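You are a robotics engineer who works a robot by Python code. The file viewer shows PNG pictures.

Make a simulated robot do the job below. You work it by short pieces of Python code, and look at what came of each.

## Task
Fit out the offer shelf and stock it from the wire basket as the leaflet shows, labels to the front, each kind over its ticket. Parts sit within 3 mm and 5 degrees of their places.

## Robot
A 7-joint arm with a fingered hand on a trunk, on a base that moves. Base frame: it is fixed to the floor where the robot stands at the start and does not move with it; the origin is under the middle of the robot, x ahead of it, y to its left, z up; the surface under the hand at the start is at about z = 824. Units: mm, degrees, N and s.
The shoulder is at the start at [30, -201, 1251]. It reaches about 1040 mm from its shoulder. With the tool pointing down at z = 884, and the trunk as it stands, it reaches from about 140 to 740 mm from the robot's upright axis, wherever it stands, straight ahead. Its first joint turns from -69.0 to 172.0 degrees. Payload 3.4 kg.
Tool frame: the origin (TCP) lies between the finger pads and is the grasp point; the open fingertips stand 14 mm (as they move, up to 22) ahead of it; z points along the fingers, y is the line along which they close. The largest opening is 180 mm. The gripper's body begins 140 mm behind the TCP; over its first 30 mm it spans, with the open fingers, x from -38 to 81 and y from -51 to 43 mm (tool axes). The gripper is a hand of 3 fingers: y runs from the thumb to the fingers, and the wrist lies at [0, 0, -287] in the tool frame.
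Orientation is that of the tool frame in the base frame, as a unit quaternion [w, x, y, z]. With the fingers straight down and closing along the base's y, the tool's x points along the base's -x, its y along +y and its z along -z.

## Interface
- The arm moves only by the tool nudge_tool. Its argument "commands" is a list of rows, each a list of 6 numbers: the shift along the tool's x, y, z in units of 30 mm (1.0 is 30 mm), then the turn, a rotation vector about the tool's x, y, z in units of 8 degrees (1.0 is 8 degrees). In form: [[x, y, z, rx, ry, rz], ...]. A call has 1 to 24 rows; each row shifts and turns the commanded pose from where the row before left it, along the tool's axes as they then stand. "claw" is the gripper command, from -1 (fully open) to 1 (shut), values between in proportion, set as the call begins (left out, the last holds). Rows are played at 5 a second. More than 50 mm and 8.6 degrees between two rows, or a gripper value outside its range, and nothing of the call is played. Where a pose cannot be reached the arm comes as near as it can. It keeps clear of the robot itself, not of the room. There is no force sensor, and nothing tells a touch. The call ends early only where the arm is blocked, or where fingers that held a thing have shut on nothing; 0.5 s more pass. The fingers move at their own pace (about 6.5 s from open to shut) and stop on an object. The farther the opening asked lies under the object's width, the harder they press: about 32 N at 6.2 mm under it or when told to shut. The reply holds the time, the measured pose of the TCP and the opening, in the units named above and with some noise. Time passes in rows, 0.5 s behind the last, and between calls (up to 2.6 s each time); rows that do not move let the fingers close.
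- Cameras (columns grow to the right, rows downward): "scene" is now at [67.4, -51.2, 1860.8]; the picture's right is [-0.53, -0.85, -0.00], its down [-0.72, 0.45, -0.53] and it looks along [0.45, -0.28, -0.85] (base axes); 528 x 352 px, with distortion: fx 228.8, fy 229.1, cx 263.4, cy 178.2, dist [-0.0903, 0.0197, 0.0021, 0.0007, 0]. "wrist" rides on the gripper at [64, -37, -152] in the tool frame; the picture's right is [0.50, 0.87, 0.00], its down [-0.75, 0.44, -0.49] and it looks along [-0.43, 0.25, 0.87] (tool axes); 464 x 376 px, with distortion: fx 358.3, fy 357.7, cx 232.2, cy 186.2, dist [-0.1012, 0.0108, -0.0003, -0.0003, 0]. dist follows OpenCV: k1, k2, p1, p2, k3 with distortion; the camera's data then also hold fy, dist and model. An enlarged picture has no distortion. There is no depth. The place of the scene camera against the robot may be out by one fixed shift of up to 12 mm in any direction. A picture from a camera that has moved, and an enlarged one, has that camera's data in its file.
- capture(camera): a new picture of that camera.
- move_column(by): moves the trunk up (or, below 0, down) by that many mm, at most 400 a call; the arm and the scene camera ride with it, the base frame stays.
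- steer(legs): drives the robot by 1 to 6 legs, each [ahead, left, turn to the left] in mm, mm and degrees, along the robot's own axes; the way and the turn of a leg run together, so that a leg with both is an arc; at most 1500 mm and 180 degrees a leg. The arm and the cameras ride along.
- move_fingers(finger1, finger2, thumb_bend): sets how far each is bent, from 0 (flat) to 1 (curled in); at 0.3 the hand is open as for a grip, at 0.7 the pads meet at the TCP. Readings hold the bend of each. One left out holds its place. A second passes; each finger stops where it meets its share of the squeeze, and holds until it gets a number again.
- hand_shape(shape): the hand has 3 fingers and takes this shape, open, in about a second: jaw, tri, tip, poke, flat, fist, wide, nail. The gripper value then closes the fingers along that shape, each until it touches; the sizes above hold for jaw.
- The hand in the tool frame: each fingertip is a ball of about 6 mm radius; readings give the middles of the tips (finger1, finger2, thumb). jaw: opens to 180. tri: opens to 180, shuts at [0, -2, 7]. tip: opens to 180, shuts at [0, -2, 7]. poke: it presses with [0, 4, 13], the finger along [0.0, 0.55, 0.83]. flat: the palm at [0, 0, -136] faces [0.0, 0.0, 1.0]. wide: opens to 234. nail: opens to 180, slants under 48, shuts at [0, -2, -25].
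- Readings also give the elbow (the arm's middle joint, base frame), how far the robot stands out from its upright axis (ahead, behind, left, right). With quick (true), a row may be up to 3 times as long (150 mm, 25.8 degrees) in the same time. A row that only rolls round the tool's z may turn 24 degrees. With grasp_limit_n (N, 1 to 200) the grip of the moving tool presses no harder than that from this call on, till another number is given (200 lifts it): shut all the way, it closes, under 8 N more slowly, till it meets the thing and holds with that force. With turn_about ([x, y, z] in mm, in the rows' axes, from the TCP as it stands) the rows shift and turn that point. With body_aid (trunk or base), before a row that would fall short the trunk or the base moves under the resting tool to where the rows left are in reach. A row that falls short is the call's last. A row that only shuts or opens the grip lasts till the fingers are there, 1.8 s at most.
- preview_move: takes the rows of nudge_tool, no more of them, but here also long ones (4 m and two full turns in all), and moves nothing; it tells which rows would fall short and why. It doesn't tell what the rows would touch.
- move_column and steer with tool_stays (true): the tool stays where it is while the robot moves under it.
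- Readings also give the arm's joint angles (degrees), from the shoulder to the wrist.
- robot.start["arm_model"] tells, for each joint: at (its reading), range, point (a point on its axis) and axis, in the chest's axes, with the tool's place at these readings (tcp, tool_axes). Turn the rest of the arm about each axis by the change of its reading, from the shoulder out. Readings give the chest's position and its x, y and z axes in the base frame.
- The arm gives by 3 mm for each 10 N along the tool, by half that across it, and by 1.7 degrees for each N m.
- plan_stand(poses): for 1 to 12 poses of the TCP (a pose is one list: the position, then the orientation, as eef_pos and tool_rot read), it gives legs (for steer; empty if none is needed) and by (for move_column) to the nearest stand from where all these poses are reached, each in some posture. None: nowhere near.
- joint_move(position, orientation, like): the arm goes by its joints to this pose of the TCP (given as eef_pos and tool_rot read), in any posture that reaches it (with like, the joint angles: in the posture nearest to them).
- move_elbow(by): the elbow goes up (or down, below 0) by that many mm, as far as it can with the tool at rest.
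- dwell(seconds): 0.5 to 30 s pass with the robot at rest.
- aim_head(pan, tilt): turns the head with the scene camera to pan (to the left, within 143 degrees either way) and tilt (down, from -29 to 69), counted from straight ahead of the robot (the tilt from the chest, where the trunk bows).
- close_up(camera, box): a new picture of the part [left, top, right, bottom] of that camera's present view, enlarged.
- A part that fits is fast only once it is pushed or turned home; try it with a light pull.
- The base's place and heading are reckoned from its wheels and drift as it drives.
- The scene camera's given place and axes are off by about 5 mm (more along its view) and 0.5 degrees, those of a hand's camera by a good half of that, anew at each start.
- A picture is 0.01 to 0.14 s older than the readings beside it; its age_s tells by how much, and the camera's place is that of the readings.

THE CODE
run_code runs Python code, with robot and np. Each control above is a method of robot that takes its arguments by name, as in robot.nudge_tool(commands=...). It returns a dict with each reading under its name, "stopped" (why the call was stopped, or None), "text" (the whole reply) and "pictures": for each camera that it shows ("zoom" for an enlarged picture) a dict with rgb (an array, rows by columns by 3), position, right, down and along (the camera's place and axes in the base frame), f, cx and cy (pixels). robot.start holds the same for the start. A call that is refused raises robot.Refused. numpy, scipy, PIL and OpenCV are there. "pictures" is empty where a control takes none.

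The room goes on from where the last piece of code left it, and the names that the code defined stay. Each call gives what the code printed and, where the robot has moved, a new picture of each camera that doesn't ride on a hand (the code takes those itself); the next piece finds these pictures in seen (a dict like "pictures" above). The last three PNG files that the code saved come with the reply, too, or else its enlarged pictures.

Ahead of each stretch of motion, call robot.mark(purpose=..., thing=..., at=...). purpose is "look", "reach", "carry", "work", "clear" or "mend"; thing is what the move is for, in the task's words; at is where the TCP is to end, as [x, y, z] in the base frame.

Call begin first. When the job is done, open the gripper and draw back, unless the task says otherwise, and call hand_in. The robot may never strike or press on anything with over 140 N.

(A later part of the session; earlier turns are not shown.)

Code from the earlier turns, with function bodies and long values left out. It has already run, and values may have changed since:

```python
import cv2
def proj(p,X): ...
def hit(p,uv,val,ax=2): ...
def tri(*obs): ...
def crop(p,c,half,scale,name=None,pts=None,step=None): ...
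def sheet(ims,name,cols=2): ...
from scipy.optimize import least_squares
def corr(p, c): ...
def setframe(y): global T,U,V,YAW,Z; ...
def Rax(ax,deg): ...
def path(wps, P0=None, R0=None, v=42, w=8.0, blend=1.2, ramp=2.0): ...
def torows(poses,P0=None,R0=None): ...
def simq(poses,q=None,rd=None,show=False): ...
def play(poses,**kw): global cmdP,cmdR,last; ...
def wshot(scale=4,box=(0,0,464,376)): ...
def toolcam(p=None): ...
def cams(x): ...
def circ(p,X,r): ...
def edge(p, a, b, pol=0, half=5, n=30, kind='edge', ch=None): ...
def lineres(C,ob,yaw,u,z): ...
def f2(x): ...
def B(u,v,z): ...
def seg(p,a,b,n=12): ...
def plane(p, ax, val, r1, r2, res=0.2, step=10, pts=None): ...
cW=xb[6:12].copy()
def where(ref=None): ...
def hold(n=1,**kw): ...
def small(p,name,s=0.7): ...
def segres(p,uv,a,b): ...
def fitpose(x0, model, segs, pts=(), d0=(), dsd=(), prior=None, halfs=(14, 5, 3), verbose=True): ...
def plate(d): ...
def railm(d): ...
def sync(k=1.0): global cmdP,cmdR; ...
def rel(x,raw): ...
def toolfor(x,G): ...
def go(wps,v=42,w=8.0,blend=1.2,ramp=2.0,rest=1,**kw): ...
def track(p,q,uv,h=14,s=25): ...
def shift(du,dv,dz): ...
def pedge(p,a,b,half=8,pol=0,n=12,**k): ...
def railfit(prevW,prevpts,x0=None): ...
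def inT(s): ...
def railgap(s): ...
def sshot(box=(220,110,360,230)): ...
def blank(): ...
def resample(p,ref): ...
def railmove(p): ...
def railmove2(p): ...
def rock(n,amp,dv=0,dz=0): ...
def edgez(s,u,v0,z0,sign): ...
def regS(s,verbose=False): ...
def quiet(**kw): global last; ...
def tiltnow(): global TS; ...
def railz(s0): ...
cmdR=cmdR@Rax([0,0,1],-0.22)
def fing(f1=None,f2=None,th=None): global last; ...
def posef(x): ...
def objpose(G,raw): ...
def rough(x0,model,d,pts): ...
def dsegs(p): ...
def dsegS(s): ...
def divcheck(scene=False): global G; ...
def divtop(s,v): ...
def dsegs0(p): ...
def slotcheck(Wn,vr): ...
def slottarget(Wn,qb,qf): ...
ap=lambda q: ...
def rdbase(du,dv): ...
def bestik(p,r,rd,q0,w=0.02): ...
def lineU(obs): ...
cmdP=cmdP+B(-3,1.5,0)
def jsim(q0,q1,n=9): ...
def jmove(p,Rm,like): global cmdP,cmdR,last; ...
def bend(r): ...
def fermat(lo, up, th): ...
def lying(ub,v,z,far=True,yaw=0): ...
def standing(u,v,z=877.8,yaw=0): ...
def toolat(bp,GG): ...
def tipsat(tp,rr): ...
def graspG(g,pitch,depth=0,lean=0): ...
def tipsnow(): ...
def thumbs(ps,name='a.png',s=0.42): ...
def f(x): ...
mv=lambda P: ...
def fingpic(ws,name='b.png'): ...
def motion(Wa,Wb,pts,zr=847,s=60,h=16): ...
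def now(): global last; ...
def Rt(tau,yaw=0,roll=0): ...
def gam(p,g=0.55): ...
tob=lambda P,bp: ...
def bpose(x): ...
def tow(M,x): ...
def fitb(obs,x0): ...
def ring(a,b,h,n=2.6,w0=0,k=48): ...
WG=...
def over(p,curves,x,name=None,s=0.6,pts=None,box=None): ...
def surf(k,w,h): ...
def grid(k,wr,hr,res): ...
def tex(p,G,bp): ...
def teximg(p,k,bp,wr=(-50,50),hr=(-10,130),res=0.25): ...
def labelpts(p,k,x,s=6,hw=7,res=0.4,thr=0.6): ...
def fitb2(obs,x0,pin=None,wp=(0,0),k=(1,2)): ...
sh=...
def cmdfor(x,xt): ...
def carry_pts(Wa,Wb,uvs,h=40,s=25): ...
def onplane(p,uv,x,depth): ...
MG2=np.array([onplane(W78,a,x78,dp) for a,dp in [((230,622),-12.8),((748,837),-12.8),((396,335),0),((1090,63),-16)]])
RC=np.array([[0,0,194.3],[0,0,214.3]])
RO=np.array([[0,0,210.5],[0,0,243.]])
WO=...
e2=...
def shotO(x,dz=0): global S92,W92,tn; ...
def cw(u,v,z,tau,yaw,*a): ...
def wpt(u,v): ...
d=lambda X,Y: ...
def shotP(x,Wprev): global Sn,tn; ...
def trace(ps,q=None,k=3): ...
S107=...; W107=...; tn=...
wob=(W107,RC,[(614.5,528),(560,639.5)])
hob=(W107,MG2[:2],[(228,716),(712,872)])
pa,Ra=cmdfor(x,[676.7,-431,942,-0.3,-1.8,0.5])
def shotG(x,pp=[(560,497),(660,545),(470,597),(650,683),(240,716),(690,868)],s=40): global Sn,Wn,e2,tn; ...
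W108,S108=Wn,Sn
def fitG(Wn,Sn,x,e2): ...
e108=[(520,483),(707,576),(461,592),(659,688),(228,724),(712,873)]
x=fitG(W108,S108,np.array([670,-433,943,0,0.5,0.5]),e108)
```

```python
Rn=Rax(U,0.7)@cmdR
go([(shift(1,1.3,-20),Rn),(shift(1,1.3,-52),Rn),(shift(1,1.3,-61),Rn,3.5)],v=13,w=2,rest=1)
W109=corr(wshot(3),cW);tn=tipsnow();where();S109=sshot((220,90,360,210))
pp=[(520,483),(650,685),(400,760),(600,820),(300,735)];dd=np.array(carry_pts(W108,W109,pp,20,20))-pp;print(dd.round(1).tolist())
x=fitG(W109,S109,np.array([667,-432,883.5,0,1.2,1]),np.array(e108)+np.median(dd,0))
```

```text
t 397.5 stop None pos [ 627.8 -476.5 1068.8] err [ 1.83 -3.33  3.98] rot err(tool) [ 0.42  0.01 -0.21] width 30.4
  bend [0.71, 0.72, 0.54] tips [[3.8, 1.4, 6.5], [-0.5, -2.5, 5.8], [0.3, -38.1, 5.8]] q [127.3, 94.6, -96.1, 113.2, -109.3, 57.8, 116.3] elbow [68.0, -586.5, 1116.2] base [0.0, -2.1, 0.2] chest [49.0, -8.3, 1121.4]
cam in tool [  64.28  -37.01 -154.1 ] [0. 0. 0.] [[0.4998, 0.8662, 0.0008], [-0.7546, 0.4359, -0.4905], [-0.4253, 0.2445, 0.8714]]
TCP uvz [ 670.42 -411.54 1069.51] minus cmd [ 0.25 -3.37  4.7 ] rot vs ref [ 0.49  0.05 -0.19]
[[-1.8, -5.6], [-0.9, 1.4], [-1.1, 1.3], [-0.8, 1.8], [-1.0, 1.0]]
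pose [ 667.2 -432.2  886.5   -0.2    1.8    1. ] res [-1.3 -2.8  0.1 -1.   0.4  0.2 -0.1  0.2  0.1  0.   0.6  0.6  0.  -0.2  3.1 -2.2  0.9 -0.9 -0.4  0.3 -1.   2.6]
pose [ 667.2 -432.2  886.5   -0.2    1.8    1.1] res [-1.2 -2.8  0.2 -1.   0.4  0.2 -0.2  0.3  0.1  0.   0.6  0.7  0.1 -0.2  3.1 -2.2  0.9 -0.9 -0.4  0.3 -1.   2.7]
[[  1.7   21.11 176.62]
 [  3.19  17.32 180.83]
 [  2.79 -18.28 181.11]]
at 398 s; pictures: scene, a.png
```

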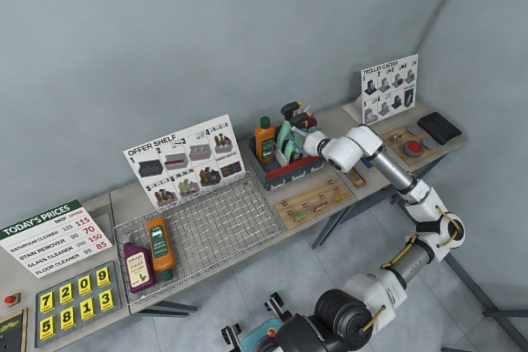

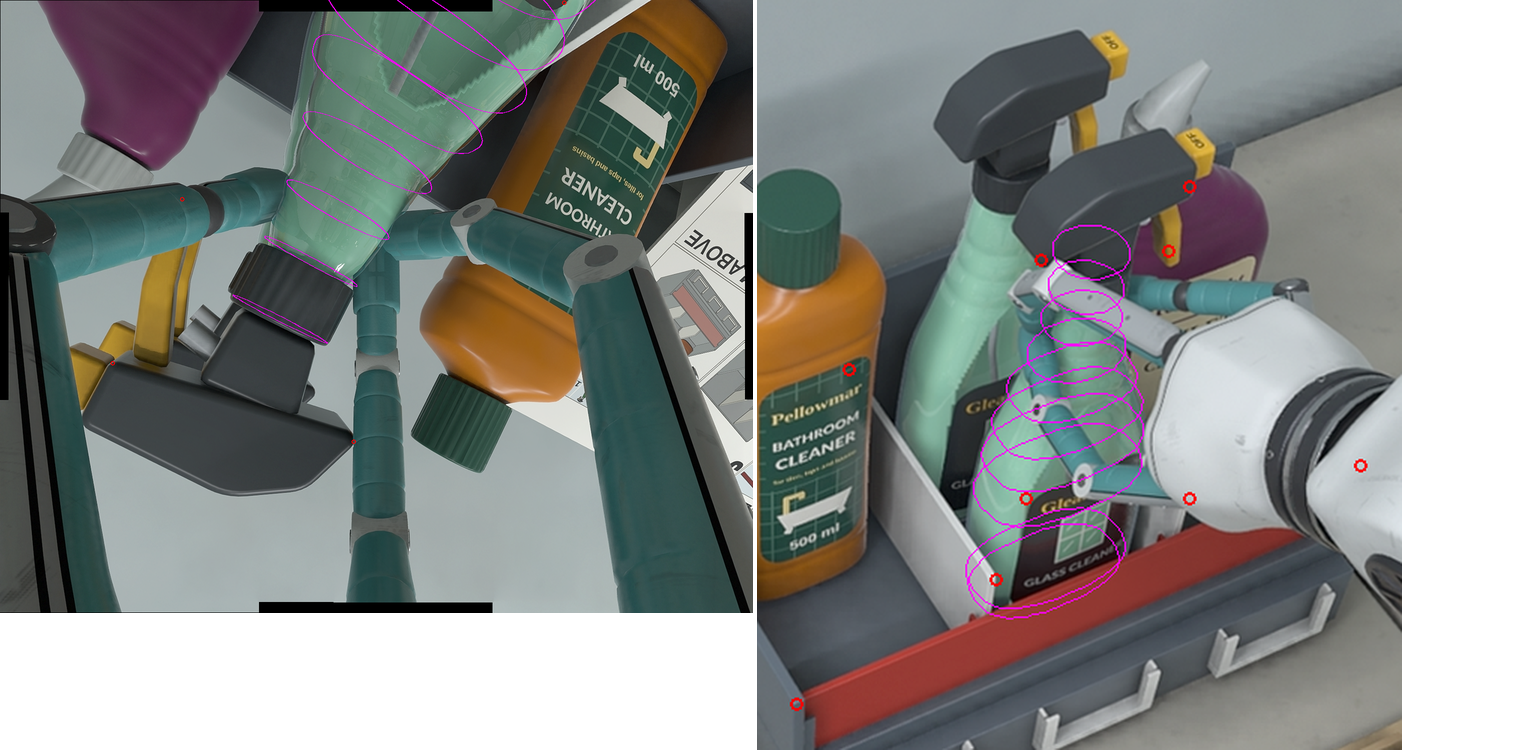

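```python
a0=(250+(1110-757)/1.5,60+45/1.5);a1=(250+(1197-757)/1.5,60+145/1.5)
t_=S109['rgb'][int(a0[1])-9:int(a0[1])+10,int(a0[0])-9:int(a0[0])+10];w_=S109['rgb'][int(a1[1])-19:int(a1[1])+20,int(a1[0])-19:int(a1[0])+20]
m=cv2.matchTemplate(w_,t_,cv2.TM_CCOEFF_NORMED);j,i=np.unravel_index(m.argmax(),m.shape);a0=(int(a0[0]),int(a0[1]));a1=(int(a1[0])+i-10,int(a1[1])+j-10)
Q=inT(S109)
print(hit(Q,a0,740.5,0),hit(Q,a1,672,0),hit(Q,a0,-476,1),hit(Q,a1,-476,1));blank()
```

```text
[ 740.5  -474.63 1141.52] [ 672.   -472.41 1143.7 ] [ 742.26 -476.   1139.72] [ 676.06 -476.   1139.  ]
at 398 s; pictures: n.png
```

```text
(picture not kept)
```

```python
robot.mark(purpose='clear',thing='glass cleaner',at=[float(x) for x in shift(-75,-2,5)])
p=shift(0,0,-1.2);play([(p,cmdR)]*11,claw=0.16)
W110=corr(wshot(3),cW);tn=tipsnow();where();S110=sshot((220,90,360,210));print(tob(tn@T.T,bpose(x)))
sheet([over(W110,WG,x,None,0.5,pts=tow(MG2,x)),over(S110,WG,x,None,1.5,box=(250,60,680,560),pts=np.r_[tow(MG2,x),sh])],'a.png')
# plan the second bathroom cleaner
wpsA=[(shift(-25,-2.5,0),None,12),(shift(-75,-2,5),None,25),(B(540,-250,1060),Rt(35,0)),(B(470,130,985),Rt(3,0)),(B(452,243,925),Rt(0,-3.5)),(B(452,244,898),None,15)]
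ps=path(wpsA,v=42,w=6,blend=1.5);print(len(ps));q=trace(ps)
def co(u,v,z,tau,yaw,*a):
    r=Rt(tau,yaw);return (B(u,v,z)+21*r[:,1]-7*r[:,2],r)+a
wpsB=[co(462,217,924,-4,-3),co(492,212,987,-9,-3),co(530,203,1031,-14,-2),co(545,196,1050,-17,2,14),co(540,185,1075,-18,8,14),co(530,140,1145,-18,25)]
wpsC=[co(530,20,1178,-20,80),co(560,-150,1185,-25,135),co(610,-290,1186,-33,176),co(650,-324,1185,-35,180),co(671,-324,1106,-35,180)]
trace(path(wpsB+wpsC,P0=B(452,244,855),R0=Rt(0,-3.5),v=28,w=7),q)
```

```text
t 400.2 stop None pos [ 627.  -475.9 1066.8] err [ 1.03 -2.73  3.18] rot err(tool) [ 0.47  0.17 -0.11] width 75.4
  bend [0.53, 0.53, 0.53] tips [[38.0, 22.3, 6.7], [-38.0, 22.6, 6.8], [-0.1, -43.8, 6.6]] q [127.0, 94.6, -96.2, 113.3, -109.5, 57.5, 116.5] elbow [68.0, -586.5, 1116.2] base [0.0, -2.1, 0.2] chest [48.1, -6.4, 1121.5]
cam in tool [  66.52  -37.03 -153.13] [0. 0. 0.] [[0.5, 0.866, -0.0001], [-0.7536, 0.4351, -0.4927], [-0.4267, 0.2465, 0.8702]]
TCP uvz [ 669.21 -410.78 1065.41] minus cmd [-0.96 -2.61  1.79] rot vs ref [ 0.43  0.11 -0.12]
[[-15.88  42.03 142.  ]
 [ 21.28  44.06 208.26]
 [  2.63 -23.18 177.01]]
25
[ 667. -408. 1064.] [ 126.   96.  -97.  113. -109.   56.  116.] 0.0 [ 121. -577. 1113.] [ 421. -411. 1211.]
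[ 624. -409. 1066.] [ 128.  102.  -95.  119. -107.   59.  114.] 0.0 [  86. -578. 1095.] [ 378. -411. 1214.]
[ 571. -341. 1065.] [ 130.   95.  -90.  126. -103.   77.  126.] 0.0 [ 124. -577. 1118.] [ 355. -342. 1254.]
[ 536. -225. 1054.] [131.  73. -90. 125. -93.  92. 146.] 0.0 [ 241. -538. 1194.] [ 379. -225. 1294.]
[ 514. -106. 1032.] [128.  52. -91. 119. -86.  93. 162.] 0.0 [ 340. -454. 1245.] [ 402. -106. 1296.]
[ 492.   12. 1008.] [124.  33. -92. 108. -79.  92. 171.] 0.0 [ 410. -344. 1264.] [ 427.   12. 1288.]
[471. 129. 980.] [ 125.   15. -100.   94.  -69.   85.  172.] 0.0 [ 433. -227. 1284.] [ 451.  129. 1267.]
[455. 225. 929.] [ 127.   -1. -111.   82.  -58.   75.  172.] 0.0 [ 424. -124. 1291.] [ 452.  225. 1217.]
[452. 244. 898.] [ 126.   -5. -115.   80.  -57.   71.  172.] 0.0 [ 423.  -99. 1283.] [ 452.  244. 1185.]
[453. 243. 862.] [ 124.   -5. -118.   80.  -57.   68.  172.] 0.0 [ 428.  -93. 1268.] [ 455.  243. 1149.]
[468. 238. 936.] [ 126.   -3. -114.   74.  -51.   77.  165.] 0.0 [ 424. -110. 1285.] [ 491.  236. 1222.]
[ 507.  230. 1008.] [ 126.   -4. -112.   58.  -45.   91.  154.] 0.0 [ 423. -104. 1284.] [ 561.  227. 1290.]
[ 542.  217. 1055.] [ 124.   -9. -113.   37.  -41.  106.  139.] 0.0 [ 419.  -69. 1269.] [ 623.  220. 1331.]
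[ 535.  193. 1101.] [ 127.  -10. -113.   32.  -42.  114.  126.] 0.0 [ 410.  -62. 1284.] [ 621.  213. 1374.]
[ 522.  147. 1153.] [ 140.  -10. -134.   39.  -25.  115.  103.] 0.0 [ 373.  -76. 1349.] [ 599.  193. 1426.]
[ 517.   97. 1167.] [ 145.   -4. -131.   49.  -32.  114.   83.] 0.0 [ 359. -111. 1380.] [ 575.  170. 1439.]
[ 512.   46. 1180.] [ 149.    2. -127.   60.  -40.  112.   64.] 0.0 [ 342. -157. 1405.] [ 541.  138. 1450.]
[ 517.  -17. 1186.] [ 153.   11. -124.   72.  -50.  109.   46.] 0.0 [ 326. -219. 1420.] [ 511.   86. 1454.]
[ 530.  -88. 1189.] [ 156.   23. -121.   83.  -60.  106.   26.] 0.0 [ 306. -295. 1419.] [ 483.   14. 1453.]
[ 544. -160. 1191.] [ 159.   36. -120.   93.  -69.  102.    5.] 0.0 [ 280. -378. 1397.] [ 458.  -73. 1451.]
[ 573. -234. 1192.] [ 162.   51. -119.   98.  -78.   97.  -21.] 0.0 [ 248. -458. 1348.] [ 446. -177. 1443.]
[ 606. -306. 1192.] [ 162.   64. -118.   97.  -83.   91.  -51.] 0.0 [ 219. -516. 1284.] [ 452. -290. 1433.]
[ 652. -344. 1165.] [ 158.   69. -120.   92.  -85.   84.  -64.] 0.0 [ 220. -529. 1254.] [ 488. -344. 1400.]
[ 667. -345. 1112.] [ 154.   71. -122.   95.  -87.   78.  -63.] 0.0 [ 222. -535. 1235.] [ 502. -345. 1347.]
at 400 s; pictures: scene, a.png
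```

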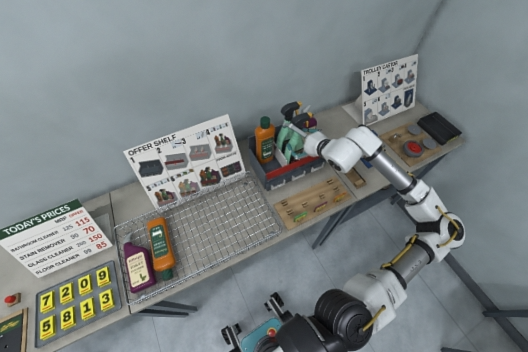

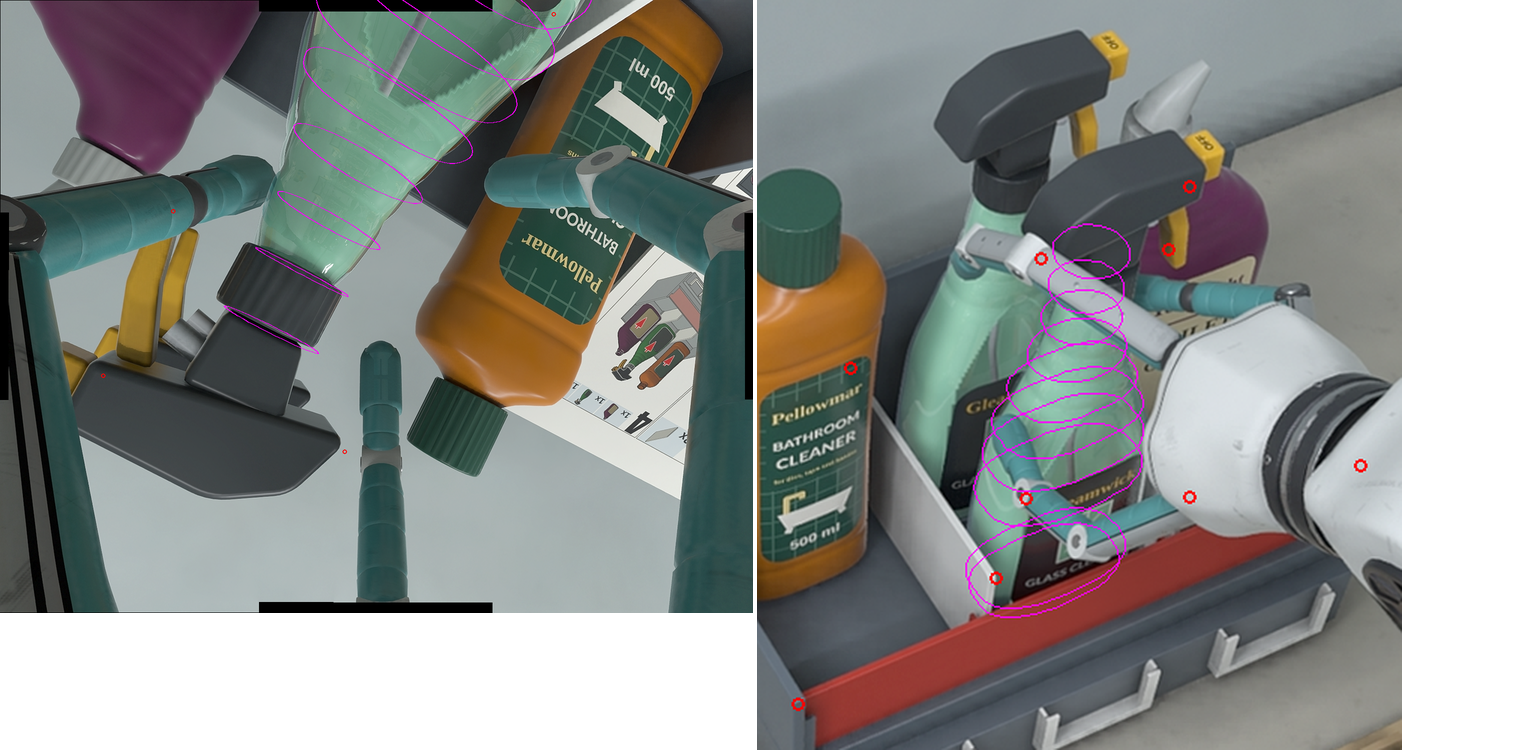

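```python
go([(shift(-4,-2.5,0),None,3),(shift(-25,-4,0),None,10),(shift(-75,0,3),None,22)],v=25,rest=0,blend=0.7,ramp=1)
robot.mark(purpose='reach',thing='bathroom cleaner',at=[float(x) for x in B(455,243,854)])
wpsA=[(B(545,-250,1055),Rt(33,4)),(B(475,120,985),Rt(0,2)),(B(456,240,925),Rt(-4,-3)),(B(456,244,898),None,15)]
ps=path(wpsA,v=44,w=6,blend=1.5,ramp=1.5);print(len(ps),simq(ps))
S111=sshot((220,90,360,210));over(S111,[],x,'b.png',1.5,box=(250,60,680,560),pts=np.r_[tow(MG2,x),sh])
t=robot.preview_move(commands=torows(ps))['text'];print(t)
lp=labelpts(S111,'G',x,s=6,thr=0.7);print(len(lp[1]))
```

```text
t 402.5 stop None pos [ 552.1 -467.3 1072.3] err [ 0.76 -1.63  5.68] rot err(tool) [ 0.47  0.17 -0.11] width 75.4
  bend [0.53, 0.53, 0.53] tips [[38.0, 22.3, 6.7], [-38.0, 22.6, 6.8], [-0.1, -43.8, 6.6]] q [132.9, 104.6, -95.0, 123.5, -106.8, 64.4, 114.3] elbow [11.8, -580.7, 1077.9] base [0.0, -2.1, 0.2] chest [48.4, -6.7, 1122.2]
20 (array([ 116.04,   -2.14, -104.08,   75.54,  -65.41,   81.28,  172.  ]), np.float64(0.0), 0)
every row is in reach
fingertips at the last pose, as now bent (base frame): [[445.0, 222.0, 894.0], [520.0, 210.0, 889.0], [473.0, 151.0, 892.0]]
7
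at 403 s; pictures: scene, b.png
```

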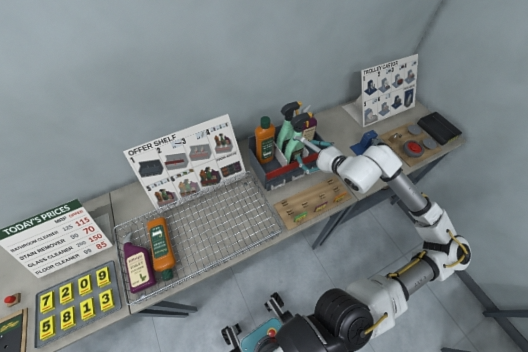

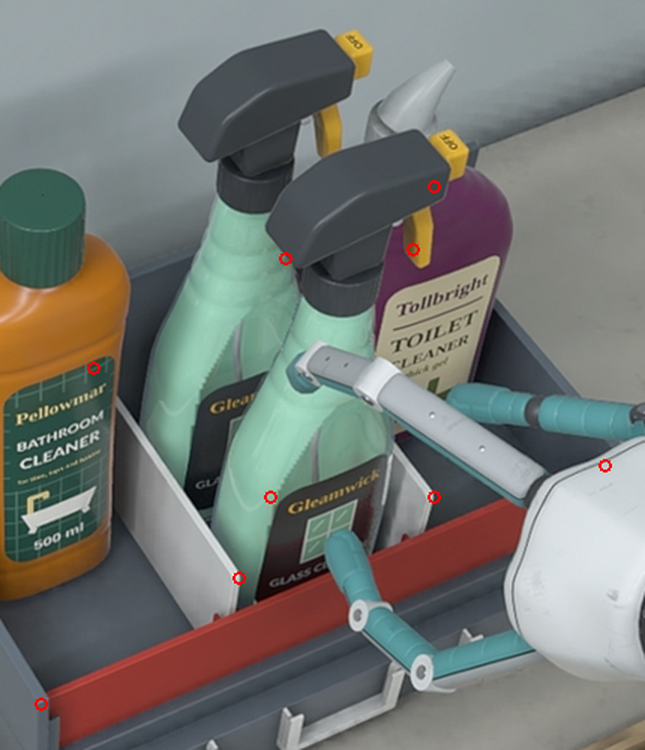

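```python
play(ps)
fing(0.69,0.69,bend(52))
W112=corr(wshot(3),cW);tn=tipsnow();print(tn);where()
sheet([plane(W112,2,847,(390,540),(160,310),res=0.25,pts=[(a,b,6) for a,b,c in tn]),plane(W112,2,875,(390,540),(160,310),res=0.25)],'a.png')
```

```text
t 407.4 stop None pos [479.8 194.5 899.1] err [ 1.67 -2.65  1.1 ] rot err(tool) [0.08 0.25 0.33] width 75.4
  bend [0.53, 0.53, 0.53] tips [[38.0, 22.3, 6.7], [-38.0, 22.6, 6.8], [-0.1, -43.8, 6.6]] q [115.0, -1.7, -101.9, 75.8, -67.1, 82.9, 173.1] elbow [434.6, -157.2, 1218.2] base [0.0, -2.1, 0.2] chest [50.7, -1.4, 1121.7]
t 408.4 stop None pos [480.6 196.  899.2] err [ 2.47 -1.15  1.2 ] rot err(tool) [-0.03  0.26  0.33] width 43.7
  bend [0.69, 0.69, 0.49] tips [[8.3, 4.9, 8.5], [-8.2, 4.9, 7.4], [0.0, -53.9, 6.6]] q [114.9, -1.7, -102.0, 75.8, -67.1, 82.8, 173.1] elbow [435.8, -158.4, 1217.7] base [0.0, -2.1, 0.2] chest [50.8, -1.5, 1121.7]
cam in tool [  65.43  -38.79 -150.87] [0. 0. 0.] [[0.499, 0.8666, -0.0002], [-0.753, 0.4337, -0.4949], [-0.4288, 0.2471, 0.869]]
[[448.93 247.04 890.53]
 [465.44 246.06 890.46]
 [453.85 187.84 891.72]]
TCP uvz [457.51 241.61 898.41] minus cmd [ 1.51 -2.39  0.41] rot vs ref [-0.14  0.08  0.39]
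at 408 s; pictures: scene, a.png
```

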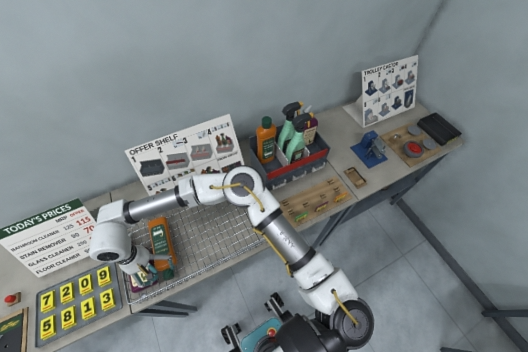

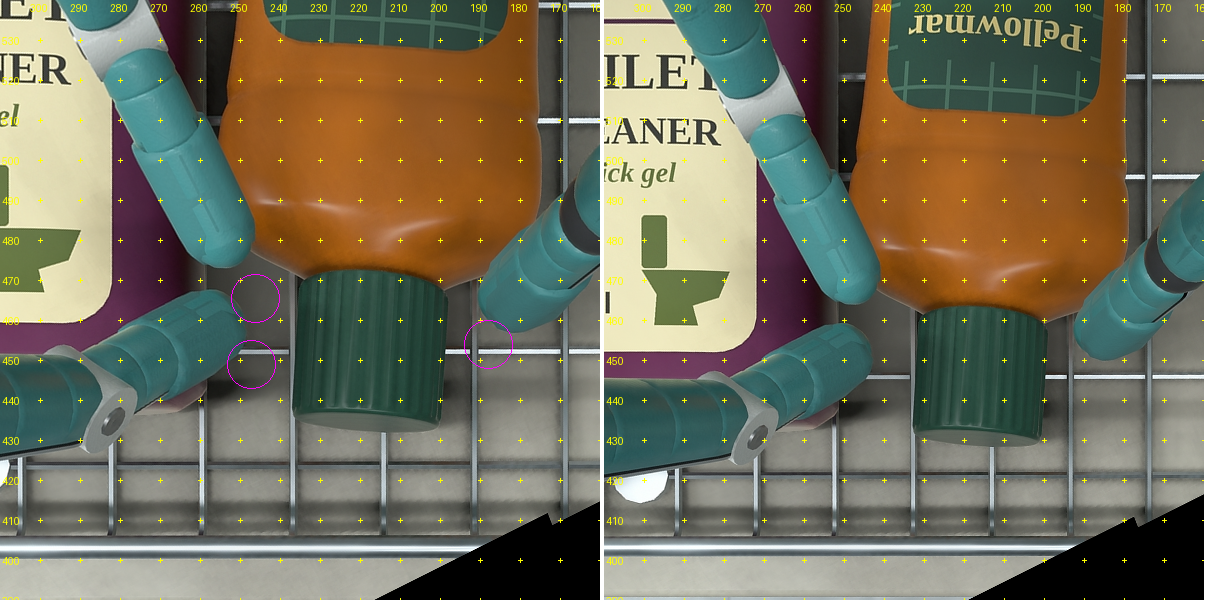

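```python
go([(shift(-3.5,-1.3,-15),None),(shift(-3.5,-1.3,-45.5),None)],v=11,rest=0)
p,r=where()
hold(1,claw=1)
last=robot.dwell(seconds=0.5);print(last['time_s'],last['width'],last['bend'],last['fingertips'])
W113=corr(wshot(3),cW);tn=tipsnow();print(tn);where()
sheet([plane(W113,2,847,(400,540),(160,310),res=0.25,pts=[(a,b,6) for a,b,c in tn])],'a.png',1)
```

```text
t 410.1 stop None pos [475.9 192.5 854.4] err [ 1.39 -3.71  1.9 ] rot err(tool) [-0.03  0.26  0.33] width 43.3
  bend [0.69, 0.69, 0.49] tips [[7.1, 4.1, 7.5], [-7.1, 4.6, 7.1], [0.0, -53.9, 6.6]] q [114.5, -2.0, -107.6, 78.0, -66.3, 76.6, 173.3] elbow [436.2, -157.4, 1214.2] base [0.0, -2.1, 0.2] chest [51.0, -1.0, 1119.6]
TCP uvz [454.26 238.59 853.69] minus cmd [ 1.76 -4.11  1.19] rot vs ref [-0.11  0.18  0.32]
t 411.4 stop None pos [476.2 191.7 854.7] err [ 1.69 -4.51  2.2 ] rot err(tool) [0.08 0.25 0.33] width 32.2
  bend [0.71, 0.71, 0.53] tips [[3.4, 2.2, 8.4], [-2.4, 1.6, 6.7], [0.4, -39.5, 4.5]] q [114.5, -2.1, -107.7, 78.0, -66.3, 76.6, 173.4] elbow [436.5, -157.3, 1212.9] base [0.0, -2.1, 0.2] chest [51.1, -1.0, 1119.5]
411.9 32.2 [0.71, 0.71, 0.53] [[2.8, 3.1, 7.9], [-2.9, 1.4, 8.3], [0.4, -39.5, 4.5]]
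cam in tool [  65.25  -36.48 -149.31] [0. 0. 0.] [[0.4994, 0.8664, -0.0019], [-0.754, 0.4335, -0.4934], [-0.4267, 0.2479, 0.8697]]
[[450.2  242.85 844.58]
 [455.75 240.81 843.76]
 [450.25 200.16 847.76]]
TCP uvz [453.38 239.54 852.25] minus cmd [ 0.88 -3.16 -0.25] rot vs ref [-0.08  0.2   0.48]
at 412 s; pictures: scene, a.png
```

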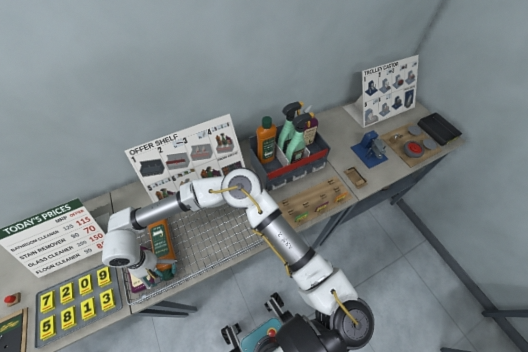

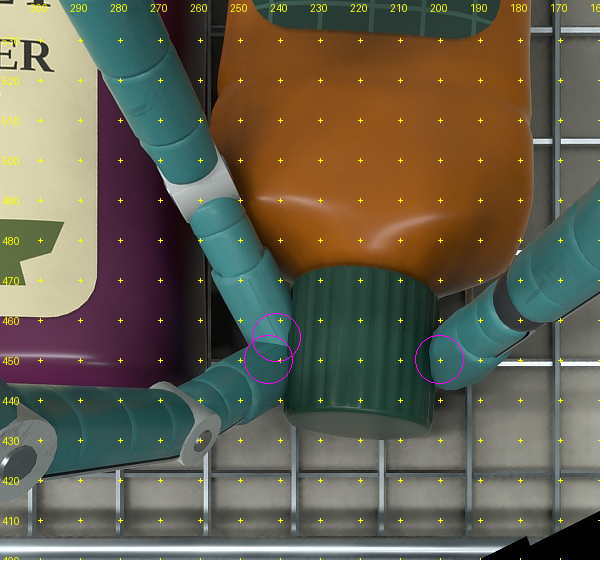

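```python
robot.mark(purpose='carry',thing='bathroom cleaner',at=[float(x) for x in B(667,-345,1110)])
wpsB=[co(464,219,924,-6,-3),co(494,214,987,-10,-3),co(531,206,1031,-14,-2),co(545,198,1050,-16,2,14),co(535,186,1075,-16,8,14),co(515,140,1140,-16,25)]
wpsC=[co(515,20,1175,-19,80),co(550,-150,1185,-25,135),co(605,-290,1186,-34,176),co(648,-323,1183,-38,180)]
psB=path(wpsB,v=26,w=6);psC=path(wpsC,P0=psB[-1][0],R0=psB[-1][1],v=32,w=7.6,blend=1.5,ramp=2);print(len(psB),len(psC),simq(psB+psC))
t=robot.preview_move(commands=torows((psB+psC)[1::2]))['text'];print(t)
if t.startswith('every'):
    play(psB)
    W114=corr(wshot(2),cW);small(gam(W114,0.8),'b.png',0.7)
    if 28<last['width']<36 and not last['stopped']:
        play(psC)
        W115=corr(wshot(3),cW);tn=tipsnow();print(tn);where();S115=sshot((220,90,360,210))
        crop(gam(W115),(640,600),(450,450),1.0,'a.png',step=50);small(S115,'c.png',1.0)
```

```text
18 24 (array([ 150.1 ,   71.71, -104.55,   93.53,  -89.12,   89.07,  -63.99]), np.float64(0.0), 0)
every row is in reach
fingertips at the last pose, as now bent (base frame): [[614.0, -412.0, 1187.0], [609.0, -411.0, 1183.0], [614.0, -369.0, 1187.0]]
t 416.7 stop None pos [ 525.   104.5 1148.1] err [ 3.68 -3.73  1.37] rot err(tool) [0.21 0.48 0.21] width 31.1
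  bend [0.72, 0.7, 0.53] tips [[-0.9, 1.5, 7.0], [-4.9, 1.1, 9.4], [0.4, -39.5, 4.5]] q [134.3, -4.7, -111.2, 43.7, -41.6, 115.2, 118.7] elbow [383.2, -141.7, 1330.6] base [0.0, -2.1, 0.2] chest [51.0, -0.9, 1121.6]
cam in tool [  64.34  -36.46 -149.12] [0.06 0.03 0.03] [[0.5003, 0.8658, 0.003], [-0.7528, 0.4366, -0.4926], [-0.4278, 0.2441, 0.8703]]
t 423.2 stop None pos [ 607.5 -409.9 1189.3] err [ 1.46 -3.22  0.78] rot err(tool) [-0.39  0.    0.19] width 30.5
  bend [0.72, 0.7, 0.53] tips [[0.5, 2.6, 6.1], [-5.7, 2.5, 9.3], [0.4, -39.5, 4.5]] q [150.9, 70.1, -105.1, 94.0, -89.2, 89.5, -62.3] elbow [169.9, -551.0, 1237.6] base [0.0, -2.1, 0.2] chest [50.7, -8.1, 1120.1]
cam in tool [  61.74  -35.38 -151.92] [0. 0. 0.] [[0.4996, 0.8663, 0.0012], [-0.7538, 0.4354, -0.4922], [-0.4269, 0.245, 0.8704]]
[[ 647.67 -351.17 1183.27]
 [ 644.75 -351.07 1176.93]
 [ 646.89 -309.06 1184.36]]
TCP uvz [ 643.54 -348.53 1187.77] minus cmd [-0.15 -4.53 -0.75] rot vs ref [-0.35 -0.06  0.21]
at 423 s; pictures: scene, b.png, a.png, c.png
```

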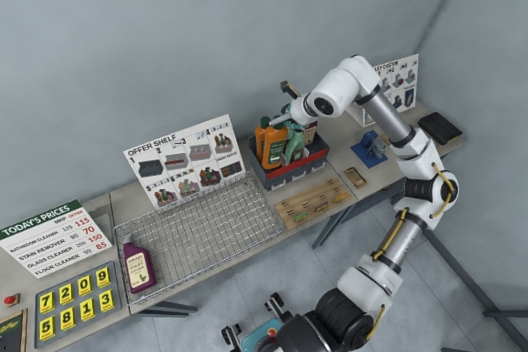

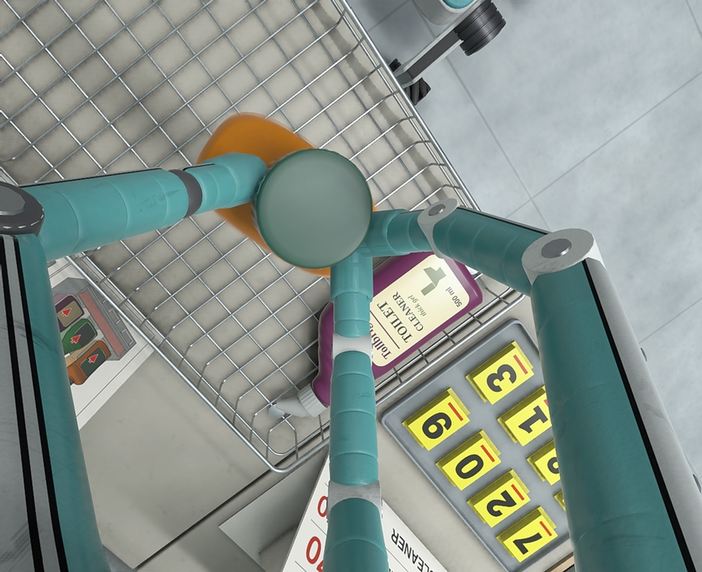

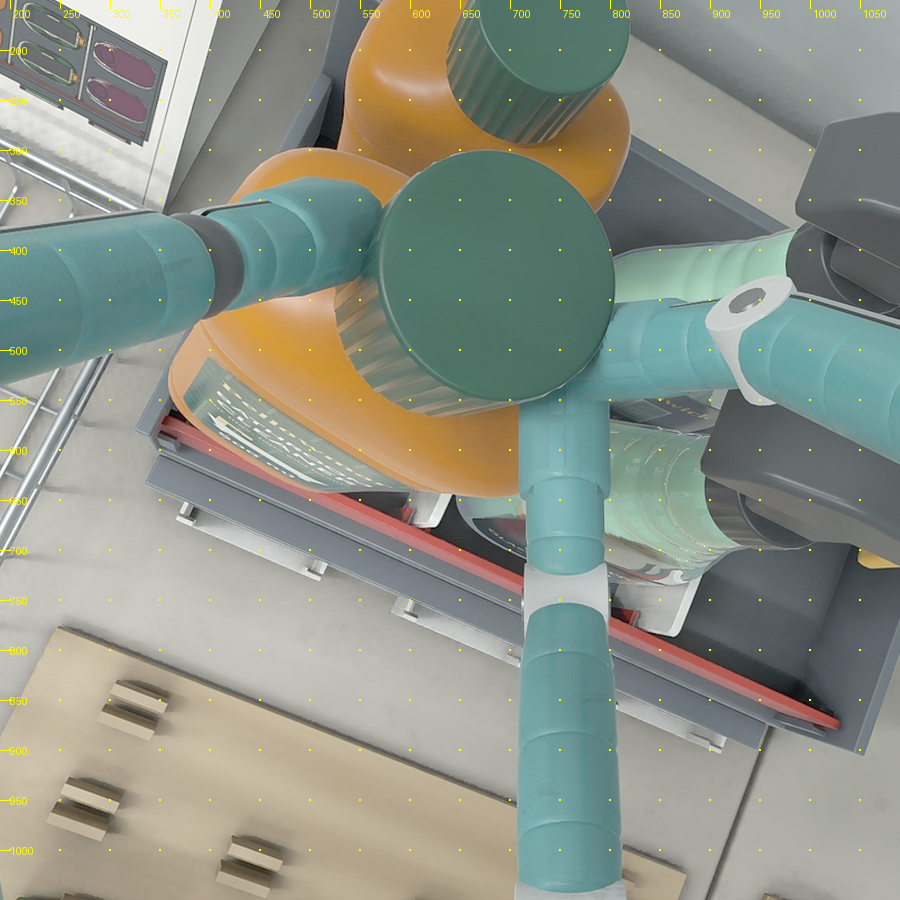

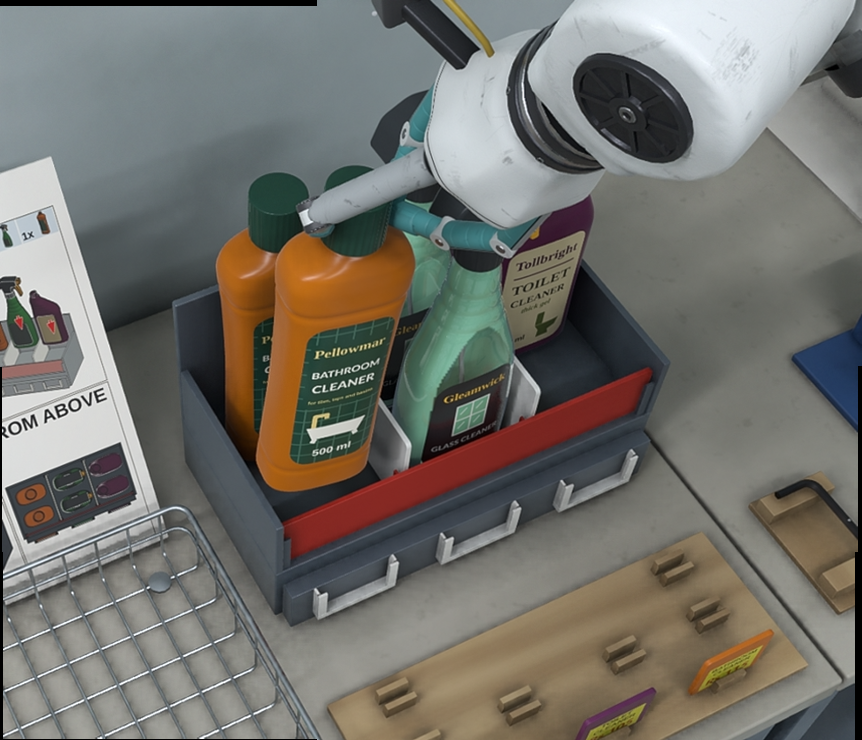

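```python
def fitO2(Wn,Sn,x,c_top,c_low,hpin=229):
    pin=((tn[0]+tn[1])/2+tn[2])/2
    for s in (7,4,3):
        lp=labelpts(Sn,'O',x,s=s,thr=0.65)
        f=lambda x:np.r_[(proj(Sn,tow(lp[1],x))-lp[2]).ravel(),0.3*(proj(Wn,tow(RO,x))-[c_low,c_top]).ravel(),(tob(pin@T.T,bpose(x))-[0,1,hpin])*[0.1,0.5,2]]
        o=least_squares(f,x,loss='soft_l1',f_scale=1.5);x=o.x
    print('pose',x.round(1),o.fun.round(1));print(tob(tn@T.T,bpose(x)))
    sheet([over(Wn,WO,x,None,0.6,pts=sh,box=(200,100,1200,1000)),over(Sn,WO,x,None,1.5,box=(150,120,580,580),pts=sh)],'a.png');return x
x=fitb2([((S115,surf('O',np.zeros(2),np.array([46,141.])),[(332,449),(350,348)]),1),((W115,RO,[(627,462),(686,426)]),0.3)],[640,-315,955,0,0,0],((tn[0]+tn[1])/2+tn[2])/2)
x=np.array([x[0],x[1],x[2],x[3],x[4],-3])
x=fitO2(W115,S115,x,(686,426),(627,462))
```

```text
pose [ 647.7 -311.3  958.     4.1    1.   -16.5] res [ 0.  -0.4  0.   1.   0.7  0.4  0.9  0.3  0.2 -4.6]
pose [ 653.1 -308.1  954.8    5.1   -0.6   -6.4] [ 0.2  1.  -0.1  0.3  0.1  1.1  0.1  0.8  0.1  0.6  0.2  0.5 -0.   0.5  0.1 -0.3  0.1 -0.1  0.2 -0.3 -0.2 -0.9 -0.2 -0.9  0.6 -1.3  0.8 -0.1 -0.2 -1.6 -0.9]
[[  1.73 -22.76 231.42]
 [ -1.25 -23.54 225.15]
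 [ -3.78  18.93 228.82]]
at 423 s; pictures: a.png
```

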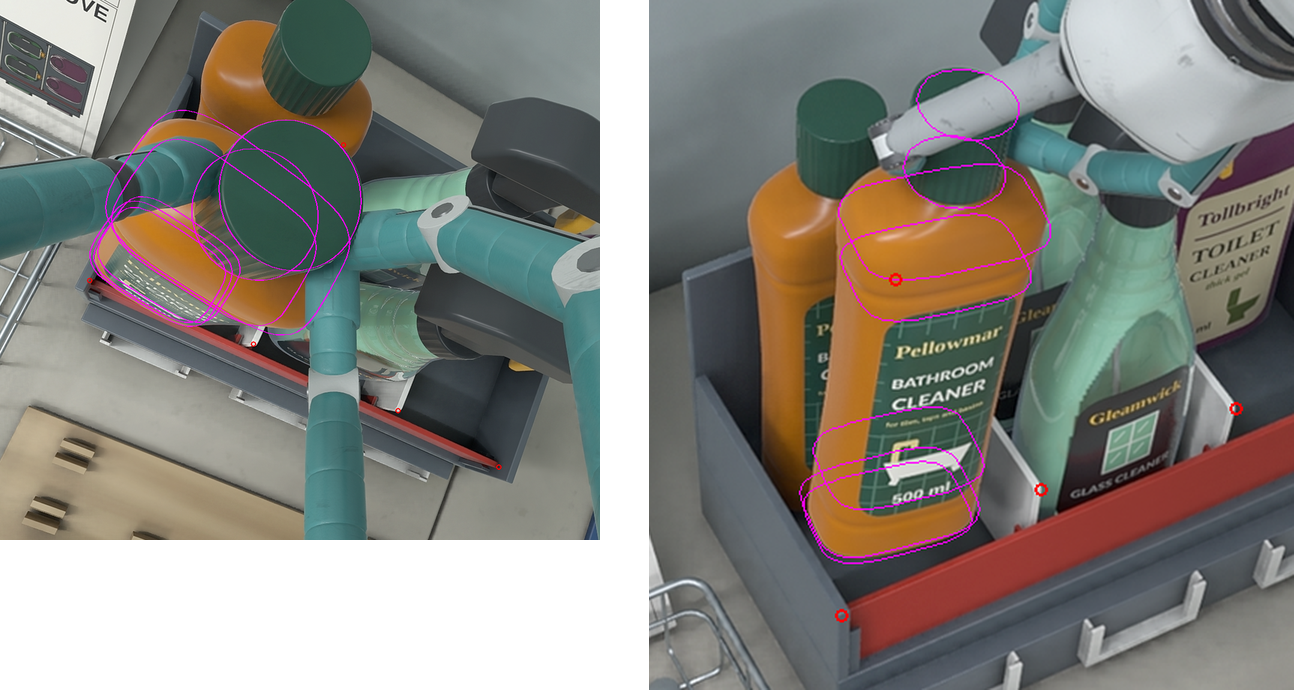

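```python
p_,r_=toolcam();off=0.6*(p_-cmdP)
pa,Ra=cmdfor(x,[671,-326,945,-0.8,0,-0.4]);pb,Rb=cmdfor(x,[671,-327,892,-0.8,0,-0.4]);print(pa@T,pb@T)
wps=[(pa-off,Ra),(pb-off+B(0,0,10),Rb),(pb-off,Rb,8)];print(simq(path(wps,v=16,w=2.2)))
go(wps,v=16,w=2.2,rest=1)
W116=corr(wshot(3),cW);tn=tipsnow();where();S116=sshot((220,90,360,210))
x=fitO2(W116,S116,np.array([671,-325,892,0,0,0.]),(686,426),(627,462))
```

```text
[ 668.25 -342.89 1181.  ] [ 668.25 -343.89 1128.  ]
(array([ 145.75,   71.44, -108.03,   96.39,  -92.3 ,   83.11,  -68.66]), np.float64(0.0), 20)
t 425.5 stop None pos [ 632.3 -407.3 1132.3] err [ 1.45 -0.97  3.85] rot err(tool) [-0.16  0.15 -0.02] width 31.0
  bend [0.72, 0.7, 0.53] tips [[-0.4, 2.2, 6.3], [-5.5, 1.2, 8.4], [0.4, -39.5, 4.5]] q [144.9, 70.9, -105.9, 96.5, -92.8, 84.3, -68.1] elbow [179.8, -552.5, 1222.6] base [0.0, -2.1, 0.2] chest [50.9, -8.0, 1120.1]
cam in tool [  62.38  -35.45 -150.99] [0.02 0.05 0.  ] [[0.4982, 0.8671, 0.0008], [-0.7548, 0.434, -0.4918], [-0.4268, 0.2444, 0.8707]]
TCP uvz [ 669.21 -343.59 1130.58] minus cmd [ 0.87 -2.42  2.13] rot vs ref [-0.13  0.12  0.1 ]
pose [ 671.4 -324.5  894.3   -0.2    0.1   -0.2] [-0.2  0.8 -0.6  0.  -0.4  0.6 -0.   0.6 -0.2  0.3  0.1  0.5 -0.2  0.2  0.3 -0.1  0.4  0.1  0.2 -0.2  0.2 -0.5  0.  -0.8  0.3 -0.9  1.1  0.7 -0.2 -1.2 -0.4]
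[[  1.16 -22.26 231.16]
 [ -1.68 -22.03 226.34]
 [ -3.45  19.17 228.82]]
at 426 s; pictures: scene, a.png
```

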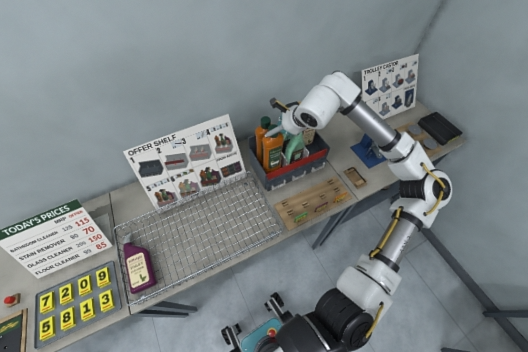

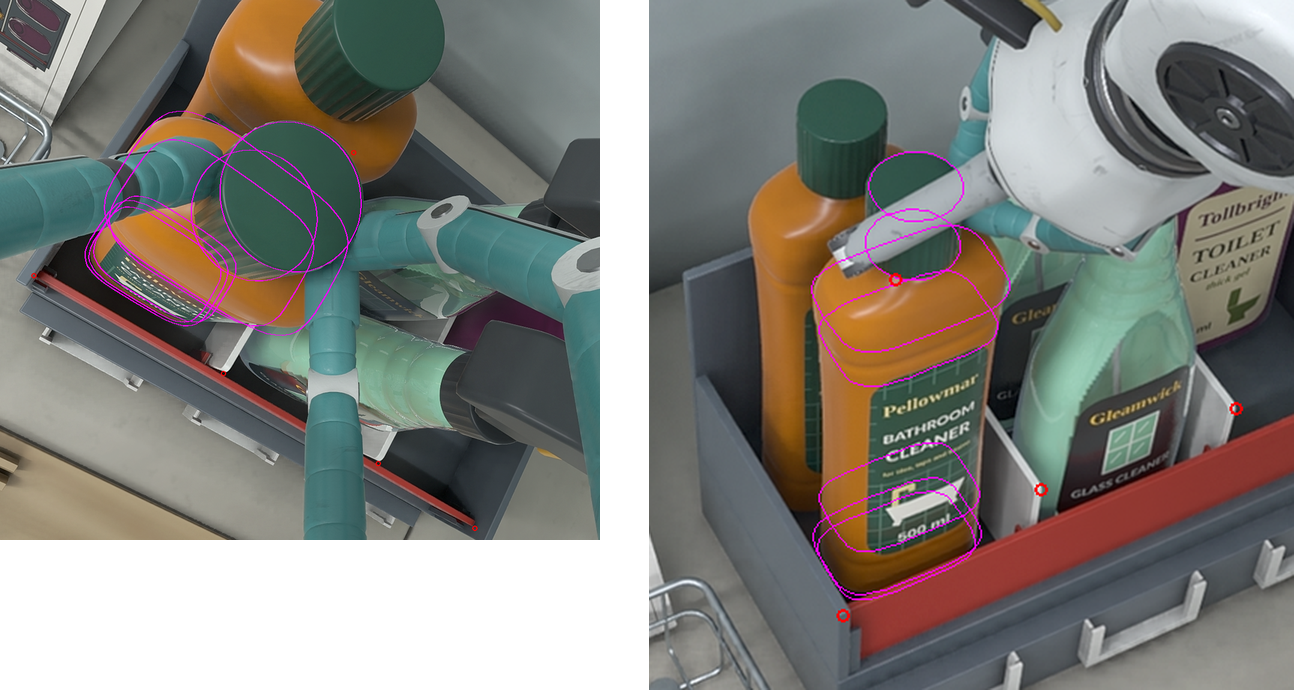

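```python
go([(shift(0,0,-17),None)],v=4,rest=1)
W117=corr(wshot(3),cW);tn=tipsnow();where();S117=sshot((220,90,360,210))
x=fitO2(W117,S117,np.array([671,-325,878,0,0,0.]),(686,426),(627,462))
print((np.array(carry_pts(W116,W117,[(686,303),(795,480),(400,545),(520,620)],20,15))-[(686,303),(795,480),(400,545),(520,620)]).round(1))
sheet([crop(gam(W117),(750,300),(350,300),1.0,step=50),crop(S117,(300,230),(90,80),3.7)],'b.png')
```

```text
t 428.1 stop None pos [ 631.4 -407.8 1115. ] err [ 0.55 -1.47  3.55] rot err(tool) [-0.16  0.15 -0.02] width 31.2
  bend [0.72, 0.7, 0.53] tips [[-0.4, 2.2, 6.3], [-5.5, 1.2, 8.4], [0.4, -39.5, 4.5]] q [144.8, 71.8, -108.0, 98.1, -93.4, 82.4, -67.3] elbow [176.2, -556.5, 1218.8] base [0.0, -2.1, 0.2] chest [50.8, -6.9, 1120.4]
cam in tool [  61.81  -36.43 -151.55] [0. 0. 0.] [[0.4995, 0.8663, 0.0021], [-0.7528, 0.4353, -0.4937], [-0.4285, 0.245, 0.8697]]
TCP uvz [ 667.13 -343.4  1113.23] minus cmd [-1.21 -2.23  1.78] rot vs ref [-0.13 -0.02  0.01]
pose [ 671.9 -325.   877.2   -0.4   -0.4   -0.3] [ 0.2  1.6 -0.2  0.9 -0.1  1.5  0.2  1.1  0.   0.8  0.2  0.8 -0.1  0.4  0.2 -0.3  0.3 -0.3 -0.  -0.4 -0.2 -1.3 -0.2 -1.4  0.8 -1.9  1.3  0.  -0.2 -1.3 -0.9]
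[[  0.84 -22.36 230.83]
 [ -2.07 -22.12 226.04]
 [ -3.9   19.06 228.64]]
[[ 3.2 -0.2]
 [ 1.1 -0.5]
 [-0.8  0.9]
 [-0.3  1.1]]
at 428 s; pictures: scene, a.png, b.png
```

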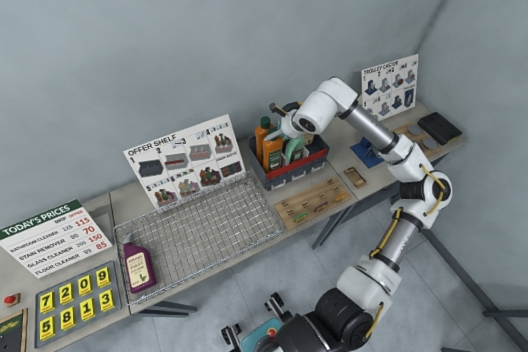

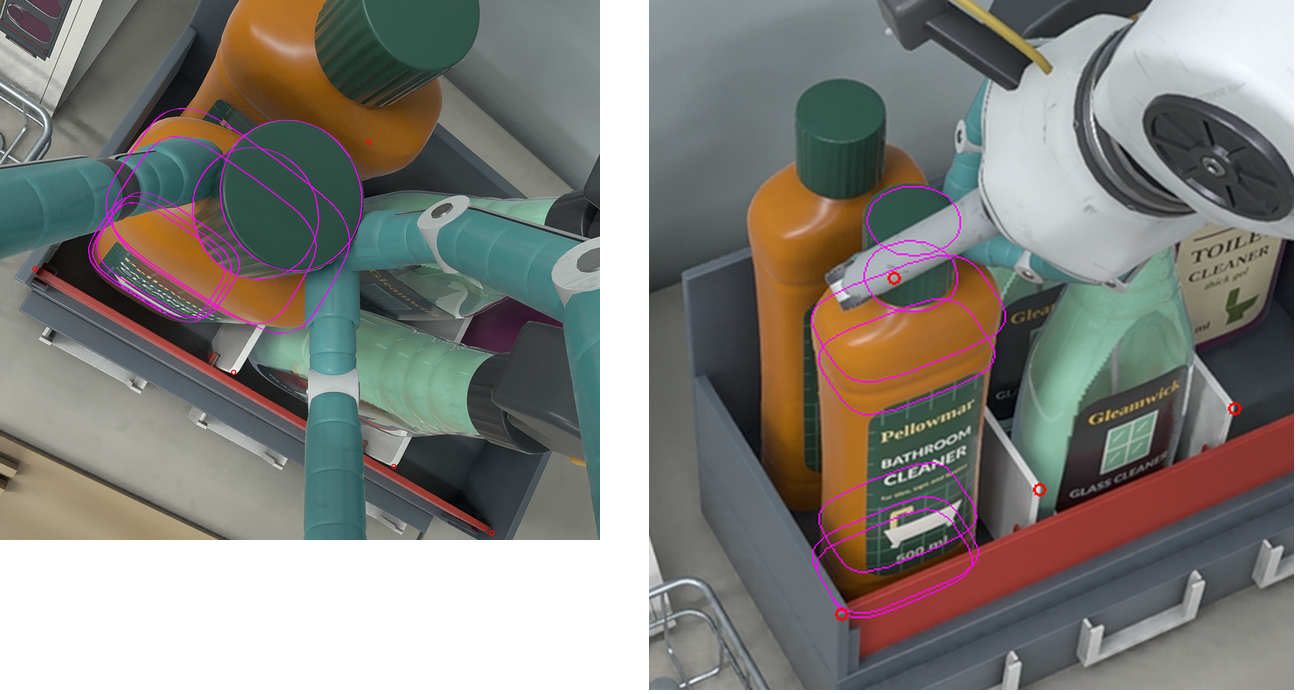

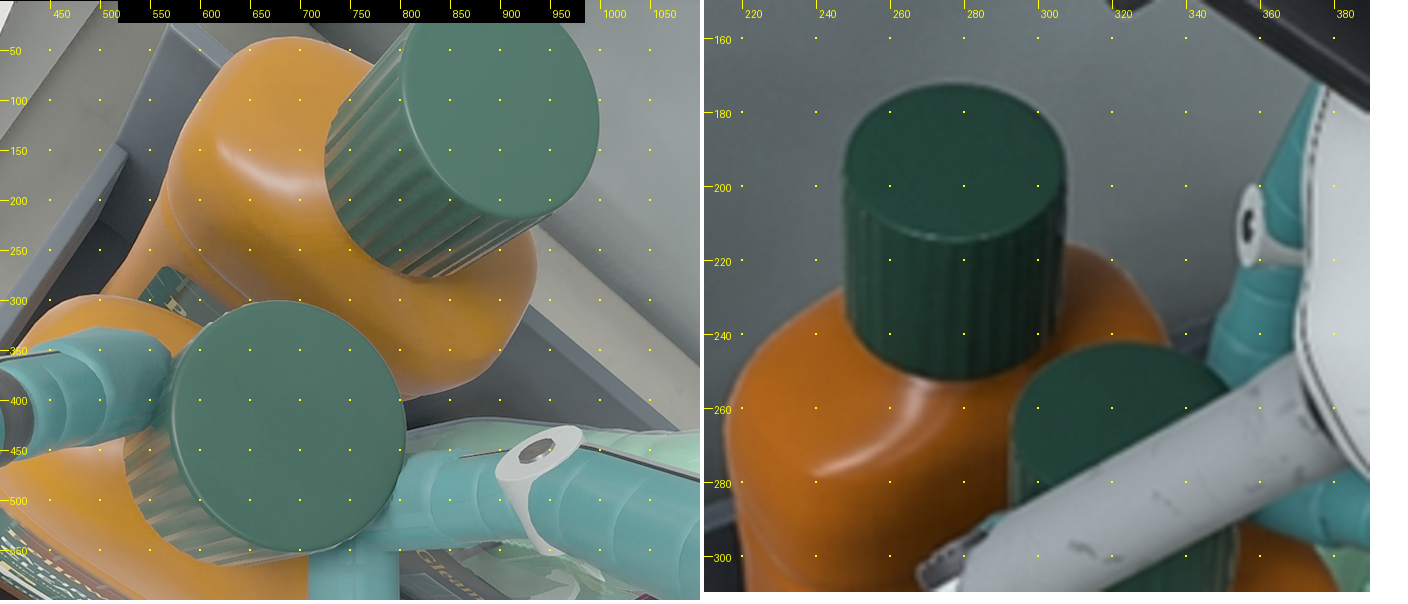

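```python
for a,b in (((901,99),(277.7,193.3)),((687.5,426),(323.5,265))):
    X_,e=tri((W117,a),(S117,b));print(X_@T,e)
blank()
```

```text
[ 734.58 -324.42 1122.41] [0.88, 0.88]
[ 669.06 -321.52 1123.64] [0.91, 0.91]
at 428 s; pictures: n.png
```

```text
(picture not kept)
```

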